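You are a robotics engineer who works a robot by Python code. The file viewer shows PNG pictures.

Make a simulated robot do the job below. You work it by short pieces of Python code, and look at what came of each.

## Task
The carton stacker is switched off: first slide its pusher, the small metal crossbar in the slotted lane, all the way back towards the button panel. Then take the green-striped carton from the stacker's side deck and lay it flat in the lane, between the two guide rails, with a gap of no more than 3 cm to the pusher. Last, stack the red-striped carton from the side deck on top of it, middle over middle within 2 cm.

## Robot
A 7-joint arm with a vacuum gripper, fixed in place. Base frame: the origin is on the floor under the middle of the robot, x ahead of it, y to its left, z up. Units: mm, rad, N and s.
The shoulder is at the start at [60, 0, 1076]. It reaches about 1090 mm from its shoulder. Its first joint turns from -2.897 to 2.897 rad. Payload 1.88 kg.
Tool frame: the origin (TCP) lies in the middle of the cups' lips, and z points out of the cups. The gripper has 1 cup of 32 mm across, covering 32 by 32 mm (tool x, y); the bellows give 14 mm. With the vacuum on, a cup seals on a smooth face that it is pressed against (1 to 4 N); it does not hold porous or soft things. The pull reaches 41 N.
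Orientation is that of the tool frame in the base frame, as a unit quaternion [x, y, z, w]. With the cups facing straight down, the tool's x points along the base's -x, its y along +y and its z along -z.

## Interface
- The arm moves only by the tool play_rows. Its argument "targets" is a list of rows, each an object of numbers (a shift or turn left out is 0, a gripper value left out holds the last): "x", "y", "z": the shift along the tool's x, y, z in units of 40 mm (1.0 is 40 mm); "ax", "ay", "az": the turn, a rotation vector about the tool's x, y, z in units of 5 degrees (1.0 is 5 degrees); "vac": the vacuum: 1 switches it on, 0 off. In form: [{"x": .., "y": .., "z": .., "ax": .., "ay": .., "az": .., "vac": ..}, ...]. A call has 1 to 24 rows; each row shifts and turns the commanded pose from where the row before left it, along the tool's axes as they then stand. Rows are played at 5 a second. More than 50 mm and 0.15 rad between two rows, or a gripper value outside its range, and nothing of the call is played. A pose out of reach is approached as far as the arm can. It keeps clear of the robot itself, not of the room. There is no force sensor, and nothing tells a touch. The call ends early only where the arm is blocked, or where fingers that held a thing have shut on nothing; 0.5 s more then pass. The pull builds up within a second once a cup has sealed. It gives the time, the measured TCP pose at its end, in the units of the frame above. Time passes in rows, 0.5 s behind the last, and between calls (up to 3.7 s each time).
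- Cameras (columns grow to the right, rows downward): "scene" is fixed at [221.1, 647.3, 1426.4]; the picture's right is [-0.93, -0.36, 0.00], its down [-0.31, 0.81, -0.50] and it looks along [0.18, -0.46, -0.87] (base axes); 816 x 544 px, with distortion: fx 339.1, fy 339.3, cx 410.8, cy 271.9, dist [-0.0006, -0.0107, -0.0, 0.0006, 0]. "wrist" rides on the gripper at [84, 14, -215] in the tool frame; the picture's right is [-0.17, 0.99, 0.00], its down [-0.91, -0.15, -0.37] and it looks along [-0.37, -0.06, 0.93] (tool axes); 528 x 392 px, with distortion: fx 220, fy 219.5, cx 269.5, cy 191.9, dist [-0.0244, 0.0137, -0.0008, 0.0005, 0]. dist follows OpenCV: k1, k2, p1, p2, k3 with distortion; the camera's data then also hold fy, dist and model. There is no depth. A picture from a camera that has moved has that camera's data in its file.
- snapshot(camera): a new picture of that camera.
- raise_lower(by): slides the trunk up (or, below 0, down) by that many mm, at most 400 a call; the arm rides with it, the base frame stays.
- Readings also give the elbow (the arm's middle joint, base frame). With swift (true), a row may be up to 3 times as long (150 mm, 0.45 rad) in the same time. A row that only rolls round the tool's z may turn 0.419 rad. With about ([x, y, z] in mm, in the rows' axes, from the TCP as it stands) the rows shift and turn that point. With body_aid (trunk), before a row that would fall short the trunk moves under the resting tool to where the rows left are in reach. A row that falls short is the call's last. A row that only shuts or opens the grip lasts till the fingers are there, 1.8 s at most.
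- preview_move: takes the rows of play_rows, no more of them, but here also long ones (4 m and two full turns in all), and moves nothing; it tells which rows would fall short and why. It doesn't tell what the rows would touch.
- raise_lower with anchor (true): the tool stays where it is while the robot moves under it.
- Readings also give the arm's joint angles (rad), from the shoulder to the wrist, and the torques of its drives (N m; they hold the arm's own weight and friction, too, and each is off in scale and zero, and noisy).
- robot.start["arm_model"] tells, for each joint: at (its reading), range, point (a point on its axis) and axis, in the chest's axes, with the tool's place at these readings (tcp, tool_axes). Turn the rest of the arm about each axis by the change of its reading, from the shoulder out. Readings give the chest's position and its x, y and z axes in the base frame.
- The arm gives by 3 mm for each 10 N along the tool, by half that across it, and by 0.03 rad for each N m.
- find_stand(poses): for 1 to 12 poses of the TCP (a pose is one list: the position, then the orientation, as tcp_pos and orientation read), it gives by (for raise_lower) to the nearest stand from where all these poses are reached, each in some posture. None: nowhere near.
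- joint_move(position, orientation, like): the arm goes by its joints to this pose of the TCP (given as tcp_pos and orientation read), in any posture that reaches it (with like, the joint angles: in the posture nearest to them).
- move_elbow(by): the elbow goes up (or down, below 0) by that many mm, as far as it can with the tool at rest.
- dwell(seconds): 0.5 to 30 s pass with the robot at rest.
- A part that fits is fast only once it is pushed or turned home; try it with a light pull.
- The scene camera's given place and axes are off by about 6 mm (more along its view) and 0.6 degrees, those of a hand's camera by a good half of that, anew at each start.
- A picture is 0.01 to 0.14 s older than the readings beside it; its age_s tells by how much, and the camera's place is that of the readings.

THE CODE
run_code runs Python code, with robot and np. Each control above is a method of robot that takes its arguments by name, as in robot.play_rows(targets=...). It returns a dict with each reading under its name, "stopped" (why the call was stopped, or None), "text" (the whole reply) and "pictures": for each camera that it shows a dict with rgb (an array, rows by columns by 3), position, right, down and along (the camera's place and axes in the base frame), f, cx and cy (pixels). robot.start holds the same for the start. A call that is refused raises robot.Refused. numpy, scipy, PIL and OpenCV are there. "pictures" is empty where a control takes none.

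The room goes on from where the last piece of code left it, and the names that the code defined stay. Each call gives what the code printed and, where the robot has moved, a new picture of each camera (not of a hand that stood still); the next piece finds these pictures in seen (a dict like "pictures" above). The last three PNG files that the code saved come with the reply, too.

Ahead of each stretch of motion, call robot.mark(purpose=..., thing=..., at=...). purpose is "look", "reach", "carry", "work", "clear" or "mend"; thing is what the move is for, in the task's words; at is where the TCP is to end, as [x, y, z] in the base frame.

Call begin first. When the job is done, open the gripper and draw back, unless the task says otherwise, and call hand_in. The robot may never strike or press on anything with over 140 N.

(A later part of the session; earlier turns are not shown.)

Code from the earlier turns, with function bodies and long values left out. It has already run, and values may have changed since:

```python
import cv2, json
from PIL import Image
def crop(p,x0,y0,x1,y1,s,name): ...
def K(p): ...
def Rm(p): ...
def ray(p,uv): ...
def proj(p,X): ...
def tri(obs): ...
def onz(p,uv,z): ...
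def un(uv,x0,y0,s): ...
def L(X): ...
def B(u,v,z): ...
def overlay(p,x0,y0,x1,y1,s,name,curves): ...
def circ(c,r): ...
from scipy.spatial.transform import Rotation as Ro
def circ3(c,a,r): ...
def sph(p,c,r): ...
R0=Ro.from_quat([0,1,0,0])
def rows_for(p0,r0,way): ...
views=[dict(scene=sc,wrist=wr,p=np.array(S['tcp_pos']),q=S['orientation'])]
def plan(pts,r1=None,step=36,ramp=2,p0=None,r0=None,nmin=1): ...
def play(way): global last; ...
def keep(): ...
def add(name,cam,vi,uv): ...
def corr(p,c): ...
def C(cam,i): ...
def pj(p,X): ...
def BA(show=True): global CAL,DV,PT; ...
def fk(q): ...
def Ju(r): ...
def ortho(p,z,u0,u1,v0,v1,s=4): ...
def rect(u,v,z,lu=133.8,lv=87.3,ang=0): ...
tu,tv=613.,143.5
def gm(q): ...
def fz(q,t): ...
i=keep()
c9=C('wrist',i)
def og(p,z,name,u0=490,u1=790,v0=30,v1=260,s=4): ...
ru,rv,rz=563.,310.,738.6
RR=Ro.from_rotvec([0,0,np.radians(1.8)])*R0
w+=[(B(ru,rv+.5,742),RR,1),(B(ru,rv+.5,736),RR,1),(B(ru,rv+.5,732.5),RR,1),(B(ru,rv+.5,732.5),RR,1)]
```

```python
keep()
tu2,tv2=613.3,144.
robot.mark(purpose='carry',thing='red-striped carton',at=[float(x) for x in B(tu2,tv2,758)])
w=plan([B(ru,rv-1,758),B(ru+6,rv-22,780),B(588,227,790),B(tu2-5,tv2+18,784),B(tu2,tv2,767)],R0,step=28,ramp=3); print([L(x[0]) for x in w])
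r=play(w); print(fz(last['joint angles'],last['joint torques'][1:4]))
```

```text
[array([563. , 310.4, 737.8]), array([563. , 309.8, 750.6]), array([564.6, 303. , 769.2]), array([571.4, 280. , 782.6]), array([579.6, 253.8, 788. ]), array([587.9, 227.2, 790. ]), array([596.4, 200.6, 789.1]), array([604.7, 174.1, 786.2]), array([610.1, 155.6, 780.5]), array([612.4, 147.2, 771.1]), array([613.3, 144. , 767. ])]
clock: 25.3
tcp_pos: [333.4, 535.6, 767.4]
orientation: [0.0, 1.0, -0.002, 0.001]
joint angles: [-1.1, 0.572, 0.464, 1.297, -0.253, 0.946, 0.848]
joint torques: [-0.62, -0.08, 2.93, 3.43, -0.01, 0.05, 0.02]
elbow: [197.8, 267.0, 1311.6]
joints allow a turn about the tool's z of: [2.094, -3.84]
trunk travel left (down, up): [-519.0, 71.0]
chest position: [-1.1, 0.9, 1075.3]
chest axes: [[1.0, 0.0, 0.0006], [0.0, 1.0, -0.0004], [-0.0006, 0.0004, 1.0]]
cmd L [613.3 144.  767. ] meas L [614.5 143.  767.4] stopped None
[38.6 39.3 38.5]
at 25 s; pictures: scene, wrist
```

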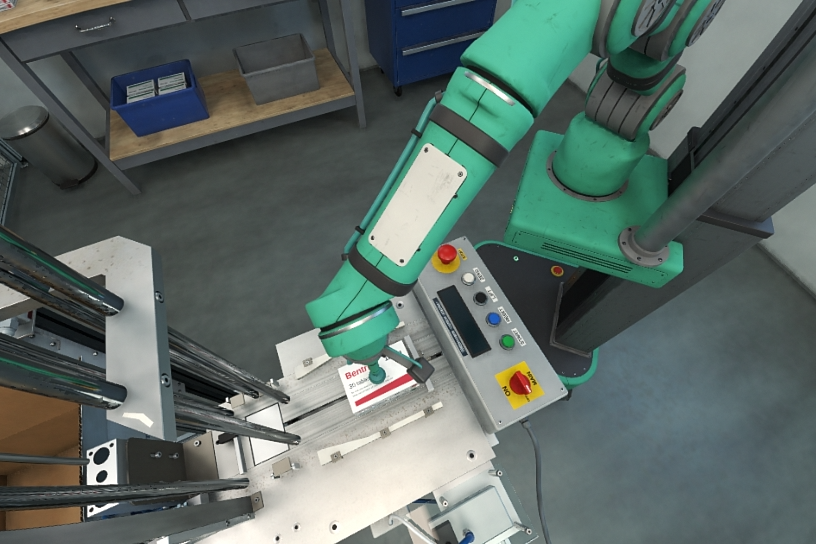

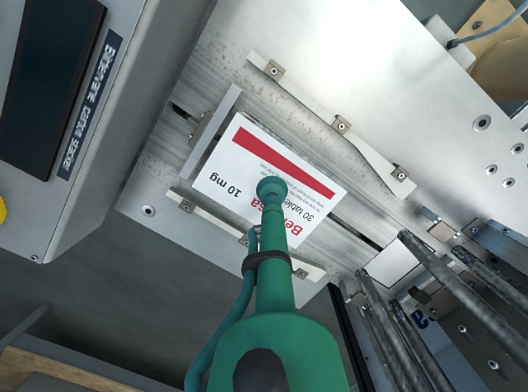

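```python
i=keep(); z=views[i]['p'][2]
og(C('wrist',i),z+1,'a.png'); og(C('scene',i),z+1,'b.png'); og(C('scene',i-1),738.7,'c.png')
```

```text
at 25 s; pictures: a.png, b.png, c.png
```

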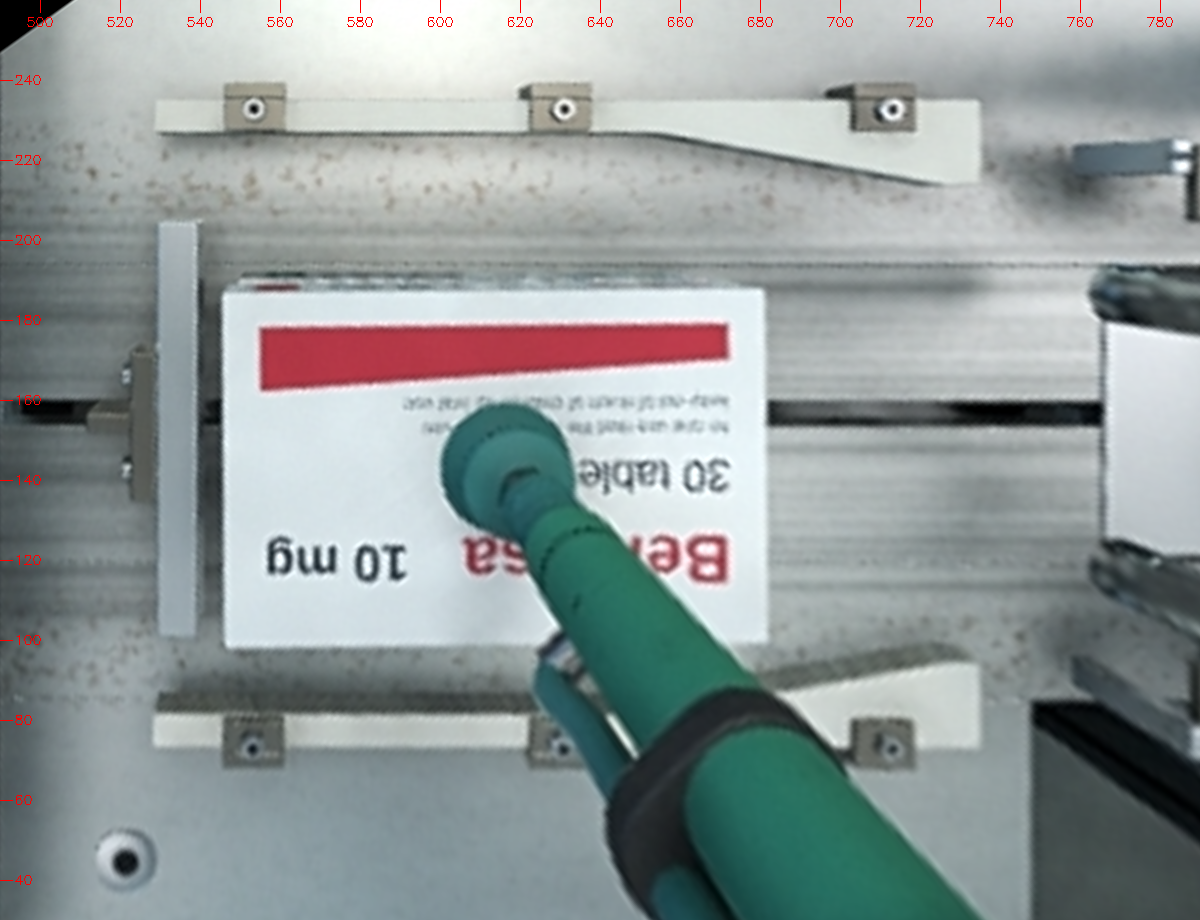

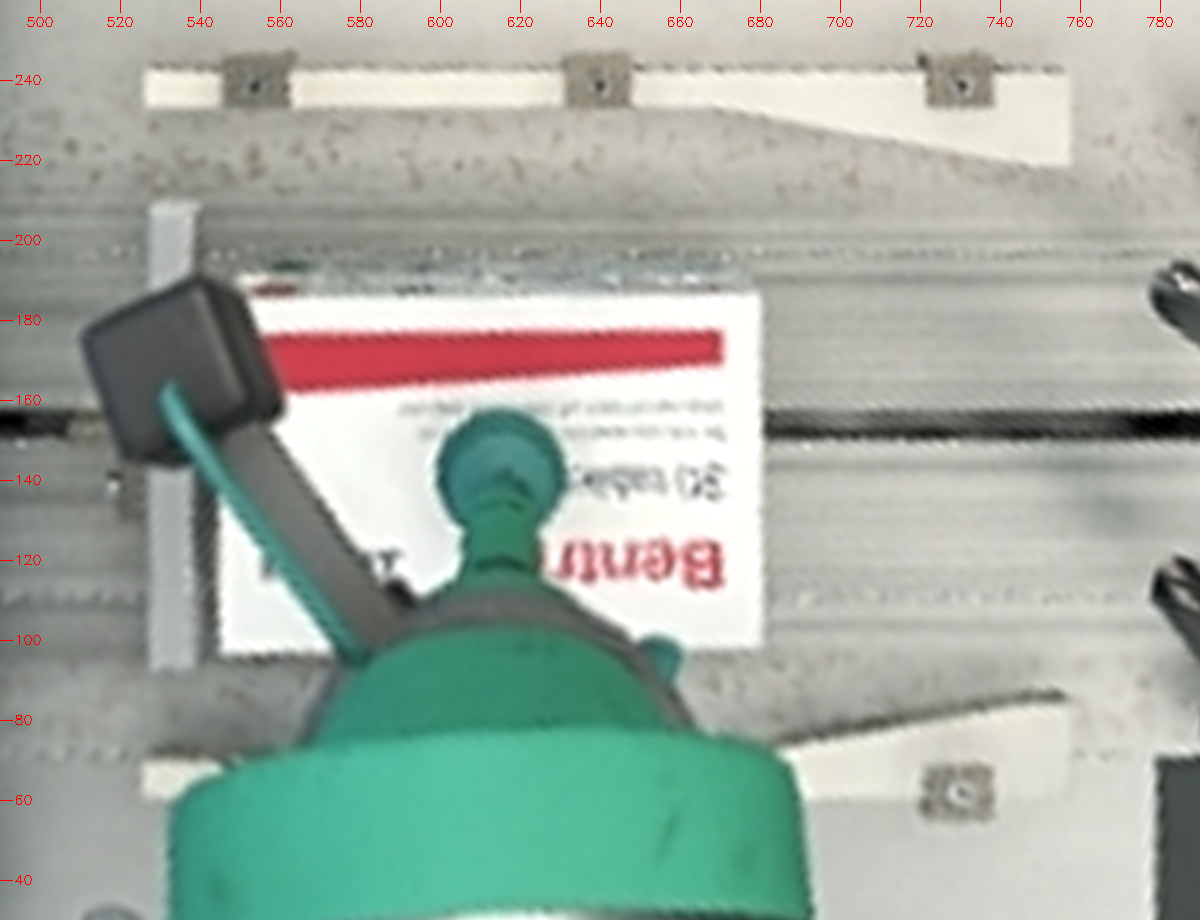

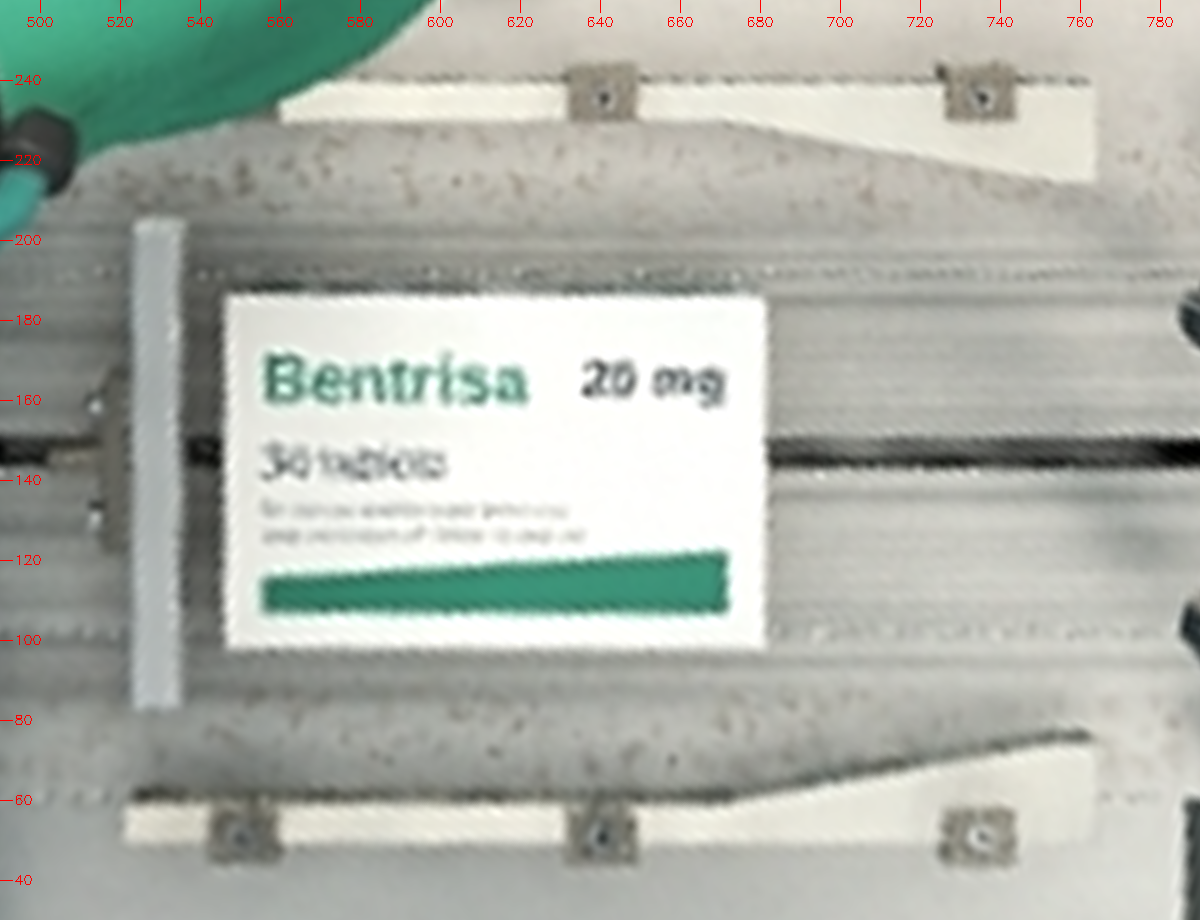

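```python
P=lambda z:B(tu2+.8,tv2,z)
r=play([(P(761),R0,None),(P(756),R0,None),(P(753.5),R0,None),(P(753.5),R0,None),(P(753.5),R0,0),(P(753.5),R0,0)])
f=fz(last['joint angles'],last['joint torques'][1:4]); print(f)
if f.mean()<12 and not r['stopped']:
    E=B(560,150,900)
    robot.mark(purpose='clear',thing='red-striped carton',at=[float(x) for x in E])
    r=play(plan([P(785),B(598,146,840),E],R0,step=36,ramp=2))
```

```text
clock: 26.9
tcp_pos: [334.0, 535.7, 754.1]
orientation: [-0.001, 1.0, 0.003, 0.0]
joint angles: [-1.094, 0.581, 0.476, 1.297, -0.234, 0.911, 0.848]
joint torques: [0.28, -22.39, -15.77, -7.9, -0.22, 0.13, -0.04]
elbow: [199.1, 267.0, 1305.9]
joints allow a turn about the tool's z of: [2.094, -3.84]
trunk travel left (down, up): [-519.0, 71.0]
chest position: [-0.0, 1.8, 1074.9]
chest axes: [[1.0, 0.0, -0.0001], [0.0, 1.0, -0.0014], [0.0001, 0.0014, 1.0]]
cmd L [614.1 144.  753.5] meas L [615.  142.6 754.1] stopped None
[1.5 1.4 0.7]
clock: 29.5
tcp_pos: [293.9, 499.4, 900.9]
orientation: [-0.001, 1.0, 0.002, 0.0]
joint angles: [-1.133, 0.279, 0.417, 1.48, -0.3, 1.126, 0.822]
joint torques: [-0.59, -19.11, -15.83, -9.56, -0.02, 0.02, 0.02]
elbow: [151.2, 192.1, 1392.7]
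joints allow a turn about the tool's z of: [2.094, -3.84]
trunk travel left (down, up): [-519.0, 71.0]
chest position: [-0.1, 1.7, 1074.9]
chest axes: [[1.0, 0.0, 0.0], [0.0, 1.0, -0.0013], [0.0, 0.0013, 1.0]]
cmd L [560. 150. 900.] meas L [560.9 145.3 900.9] stopped None
at 29 s; pictures: scene, wrist
```

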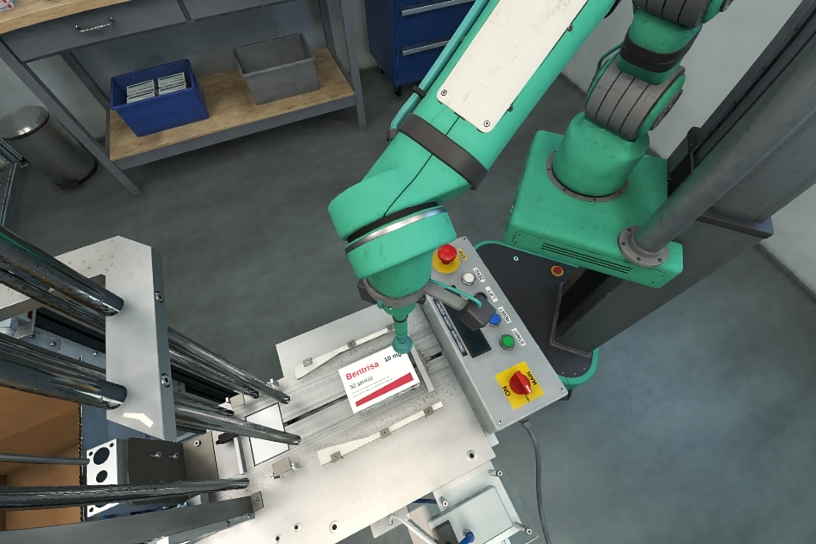

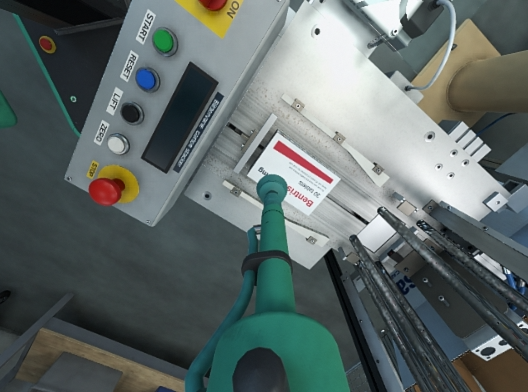

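```python
i=keep()
og(C('wrist',i),758.7,'a.png'); og(C('scene',i),758.7,'b.png'); crop(seen['wrist'],150,40,430,290,4,'c.png')
for j in (5,i):
    print(j,np.round(ortho(C('scene',j),734.7,510,545,178,196,1).mean(axis=(0,2))).astype(int))
```

```text
5 [140 138 137 137 138 135 131 131 131 127 122 123 139 165 184 189 187 185
 185 185 186 190 194 185 158 129 119 125 130 135 139 138 136 138 143]
12 [142 141 139 139 140 137 133 133 133 130 125 125 140 166 185 190 188 186
 186 186 187 192 195 181 144 105  93 100 109 113 116 114 114 121 131]
at 29 s; pictures: a.png, b.png, c.png
```

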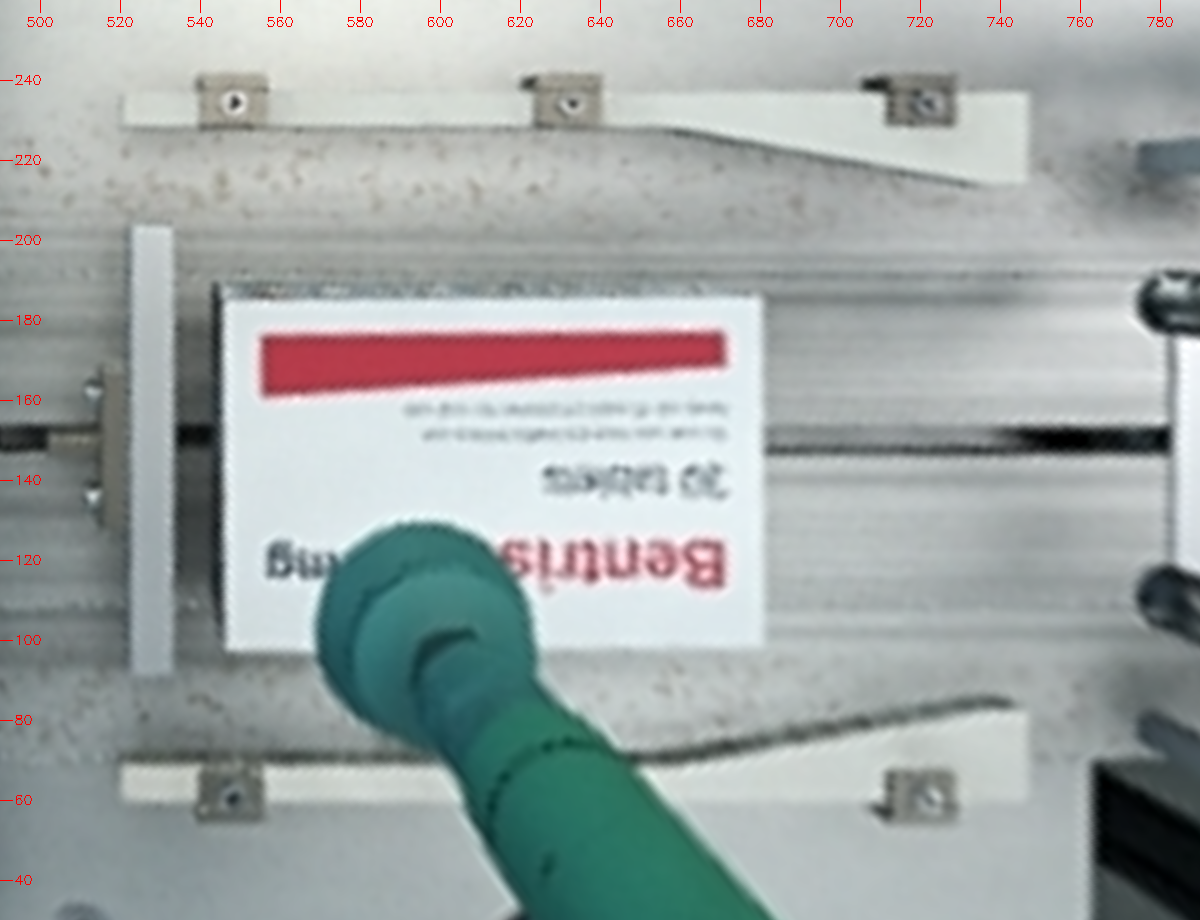

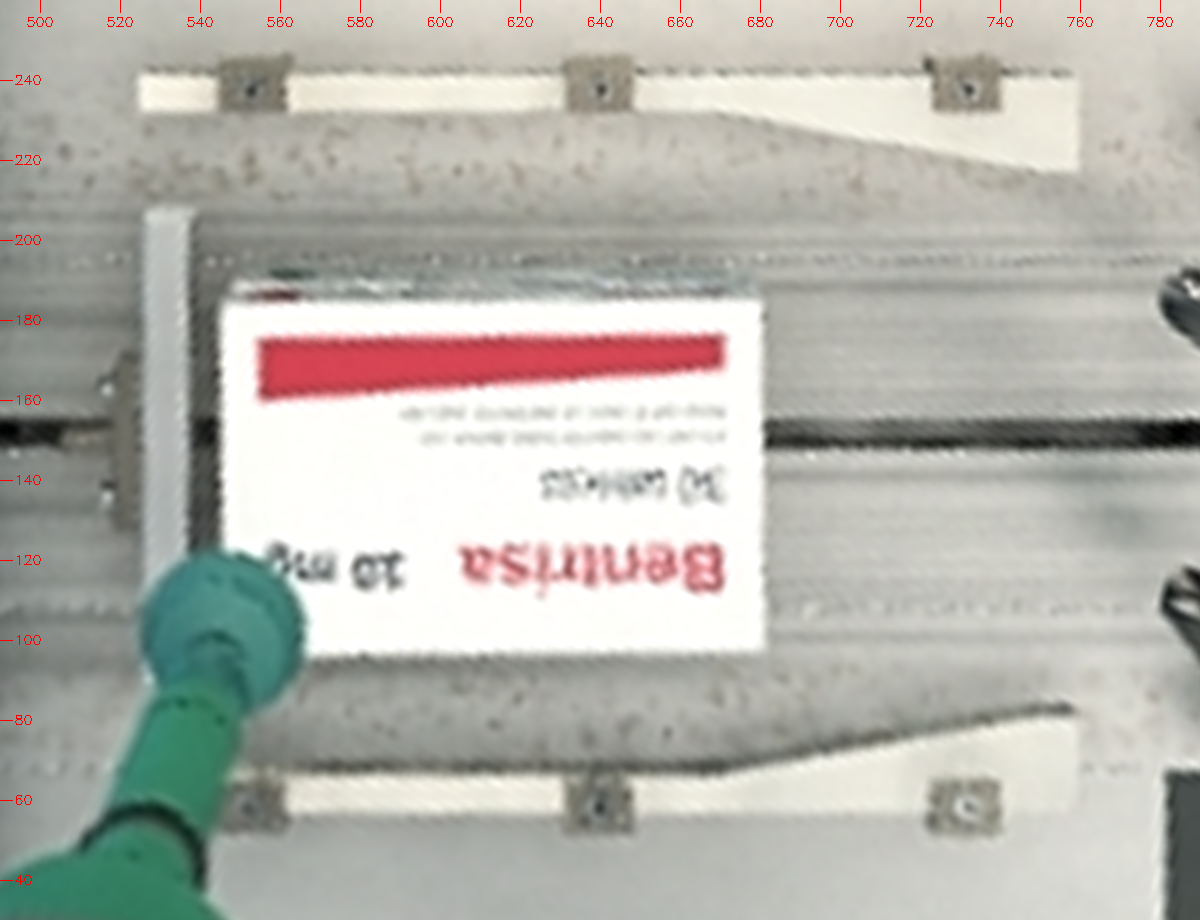

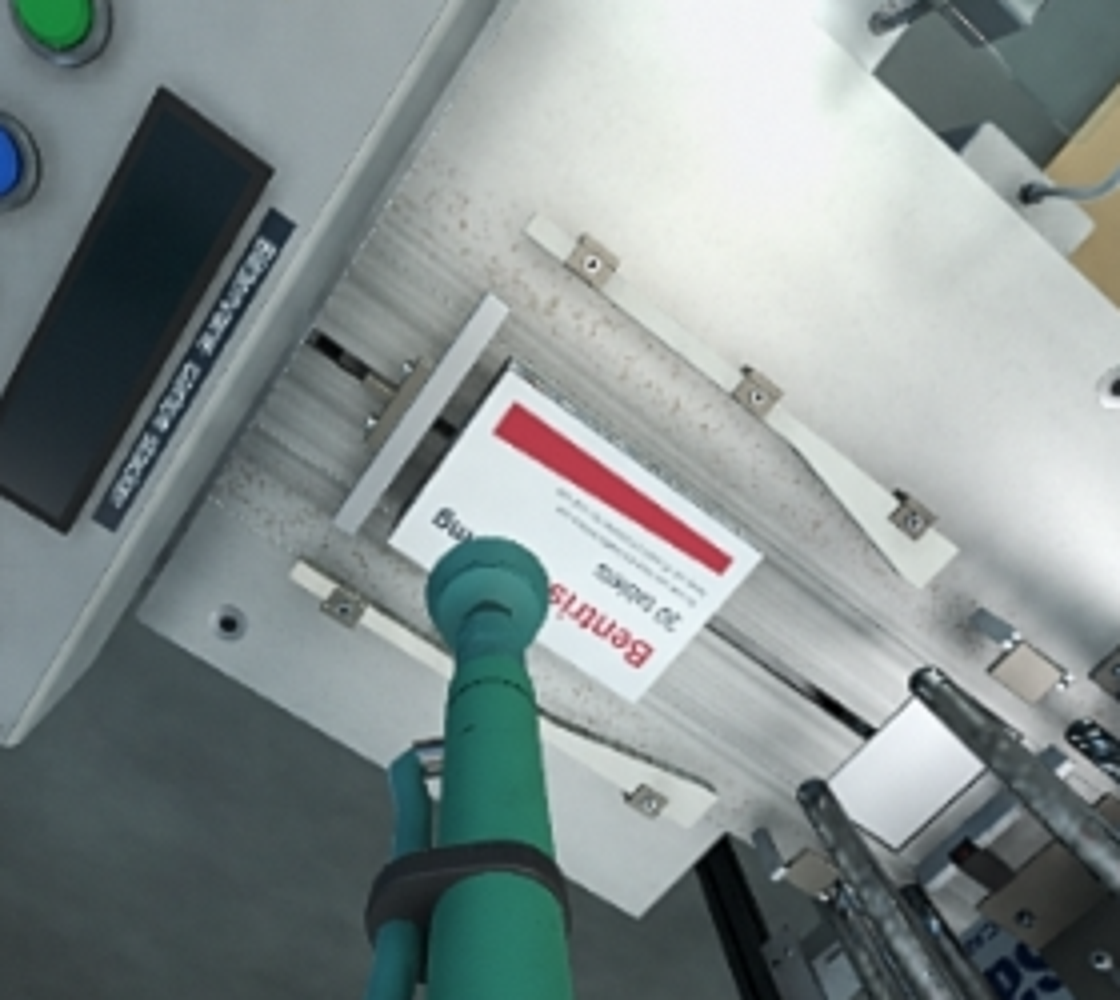

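Request:
hand_in()

```text
Handed in.
```

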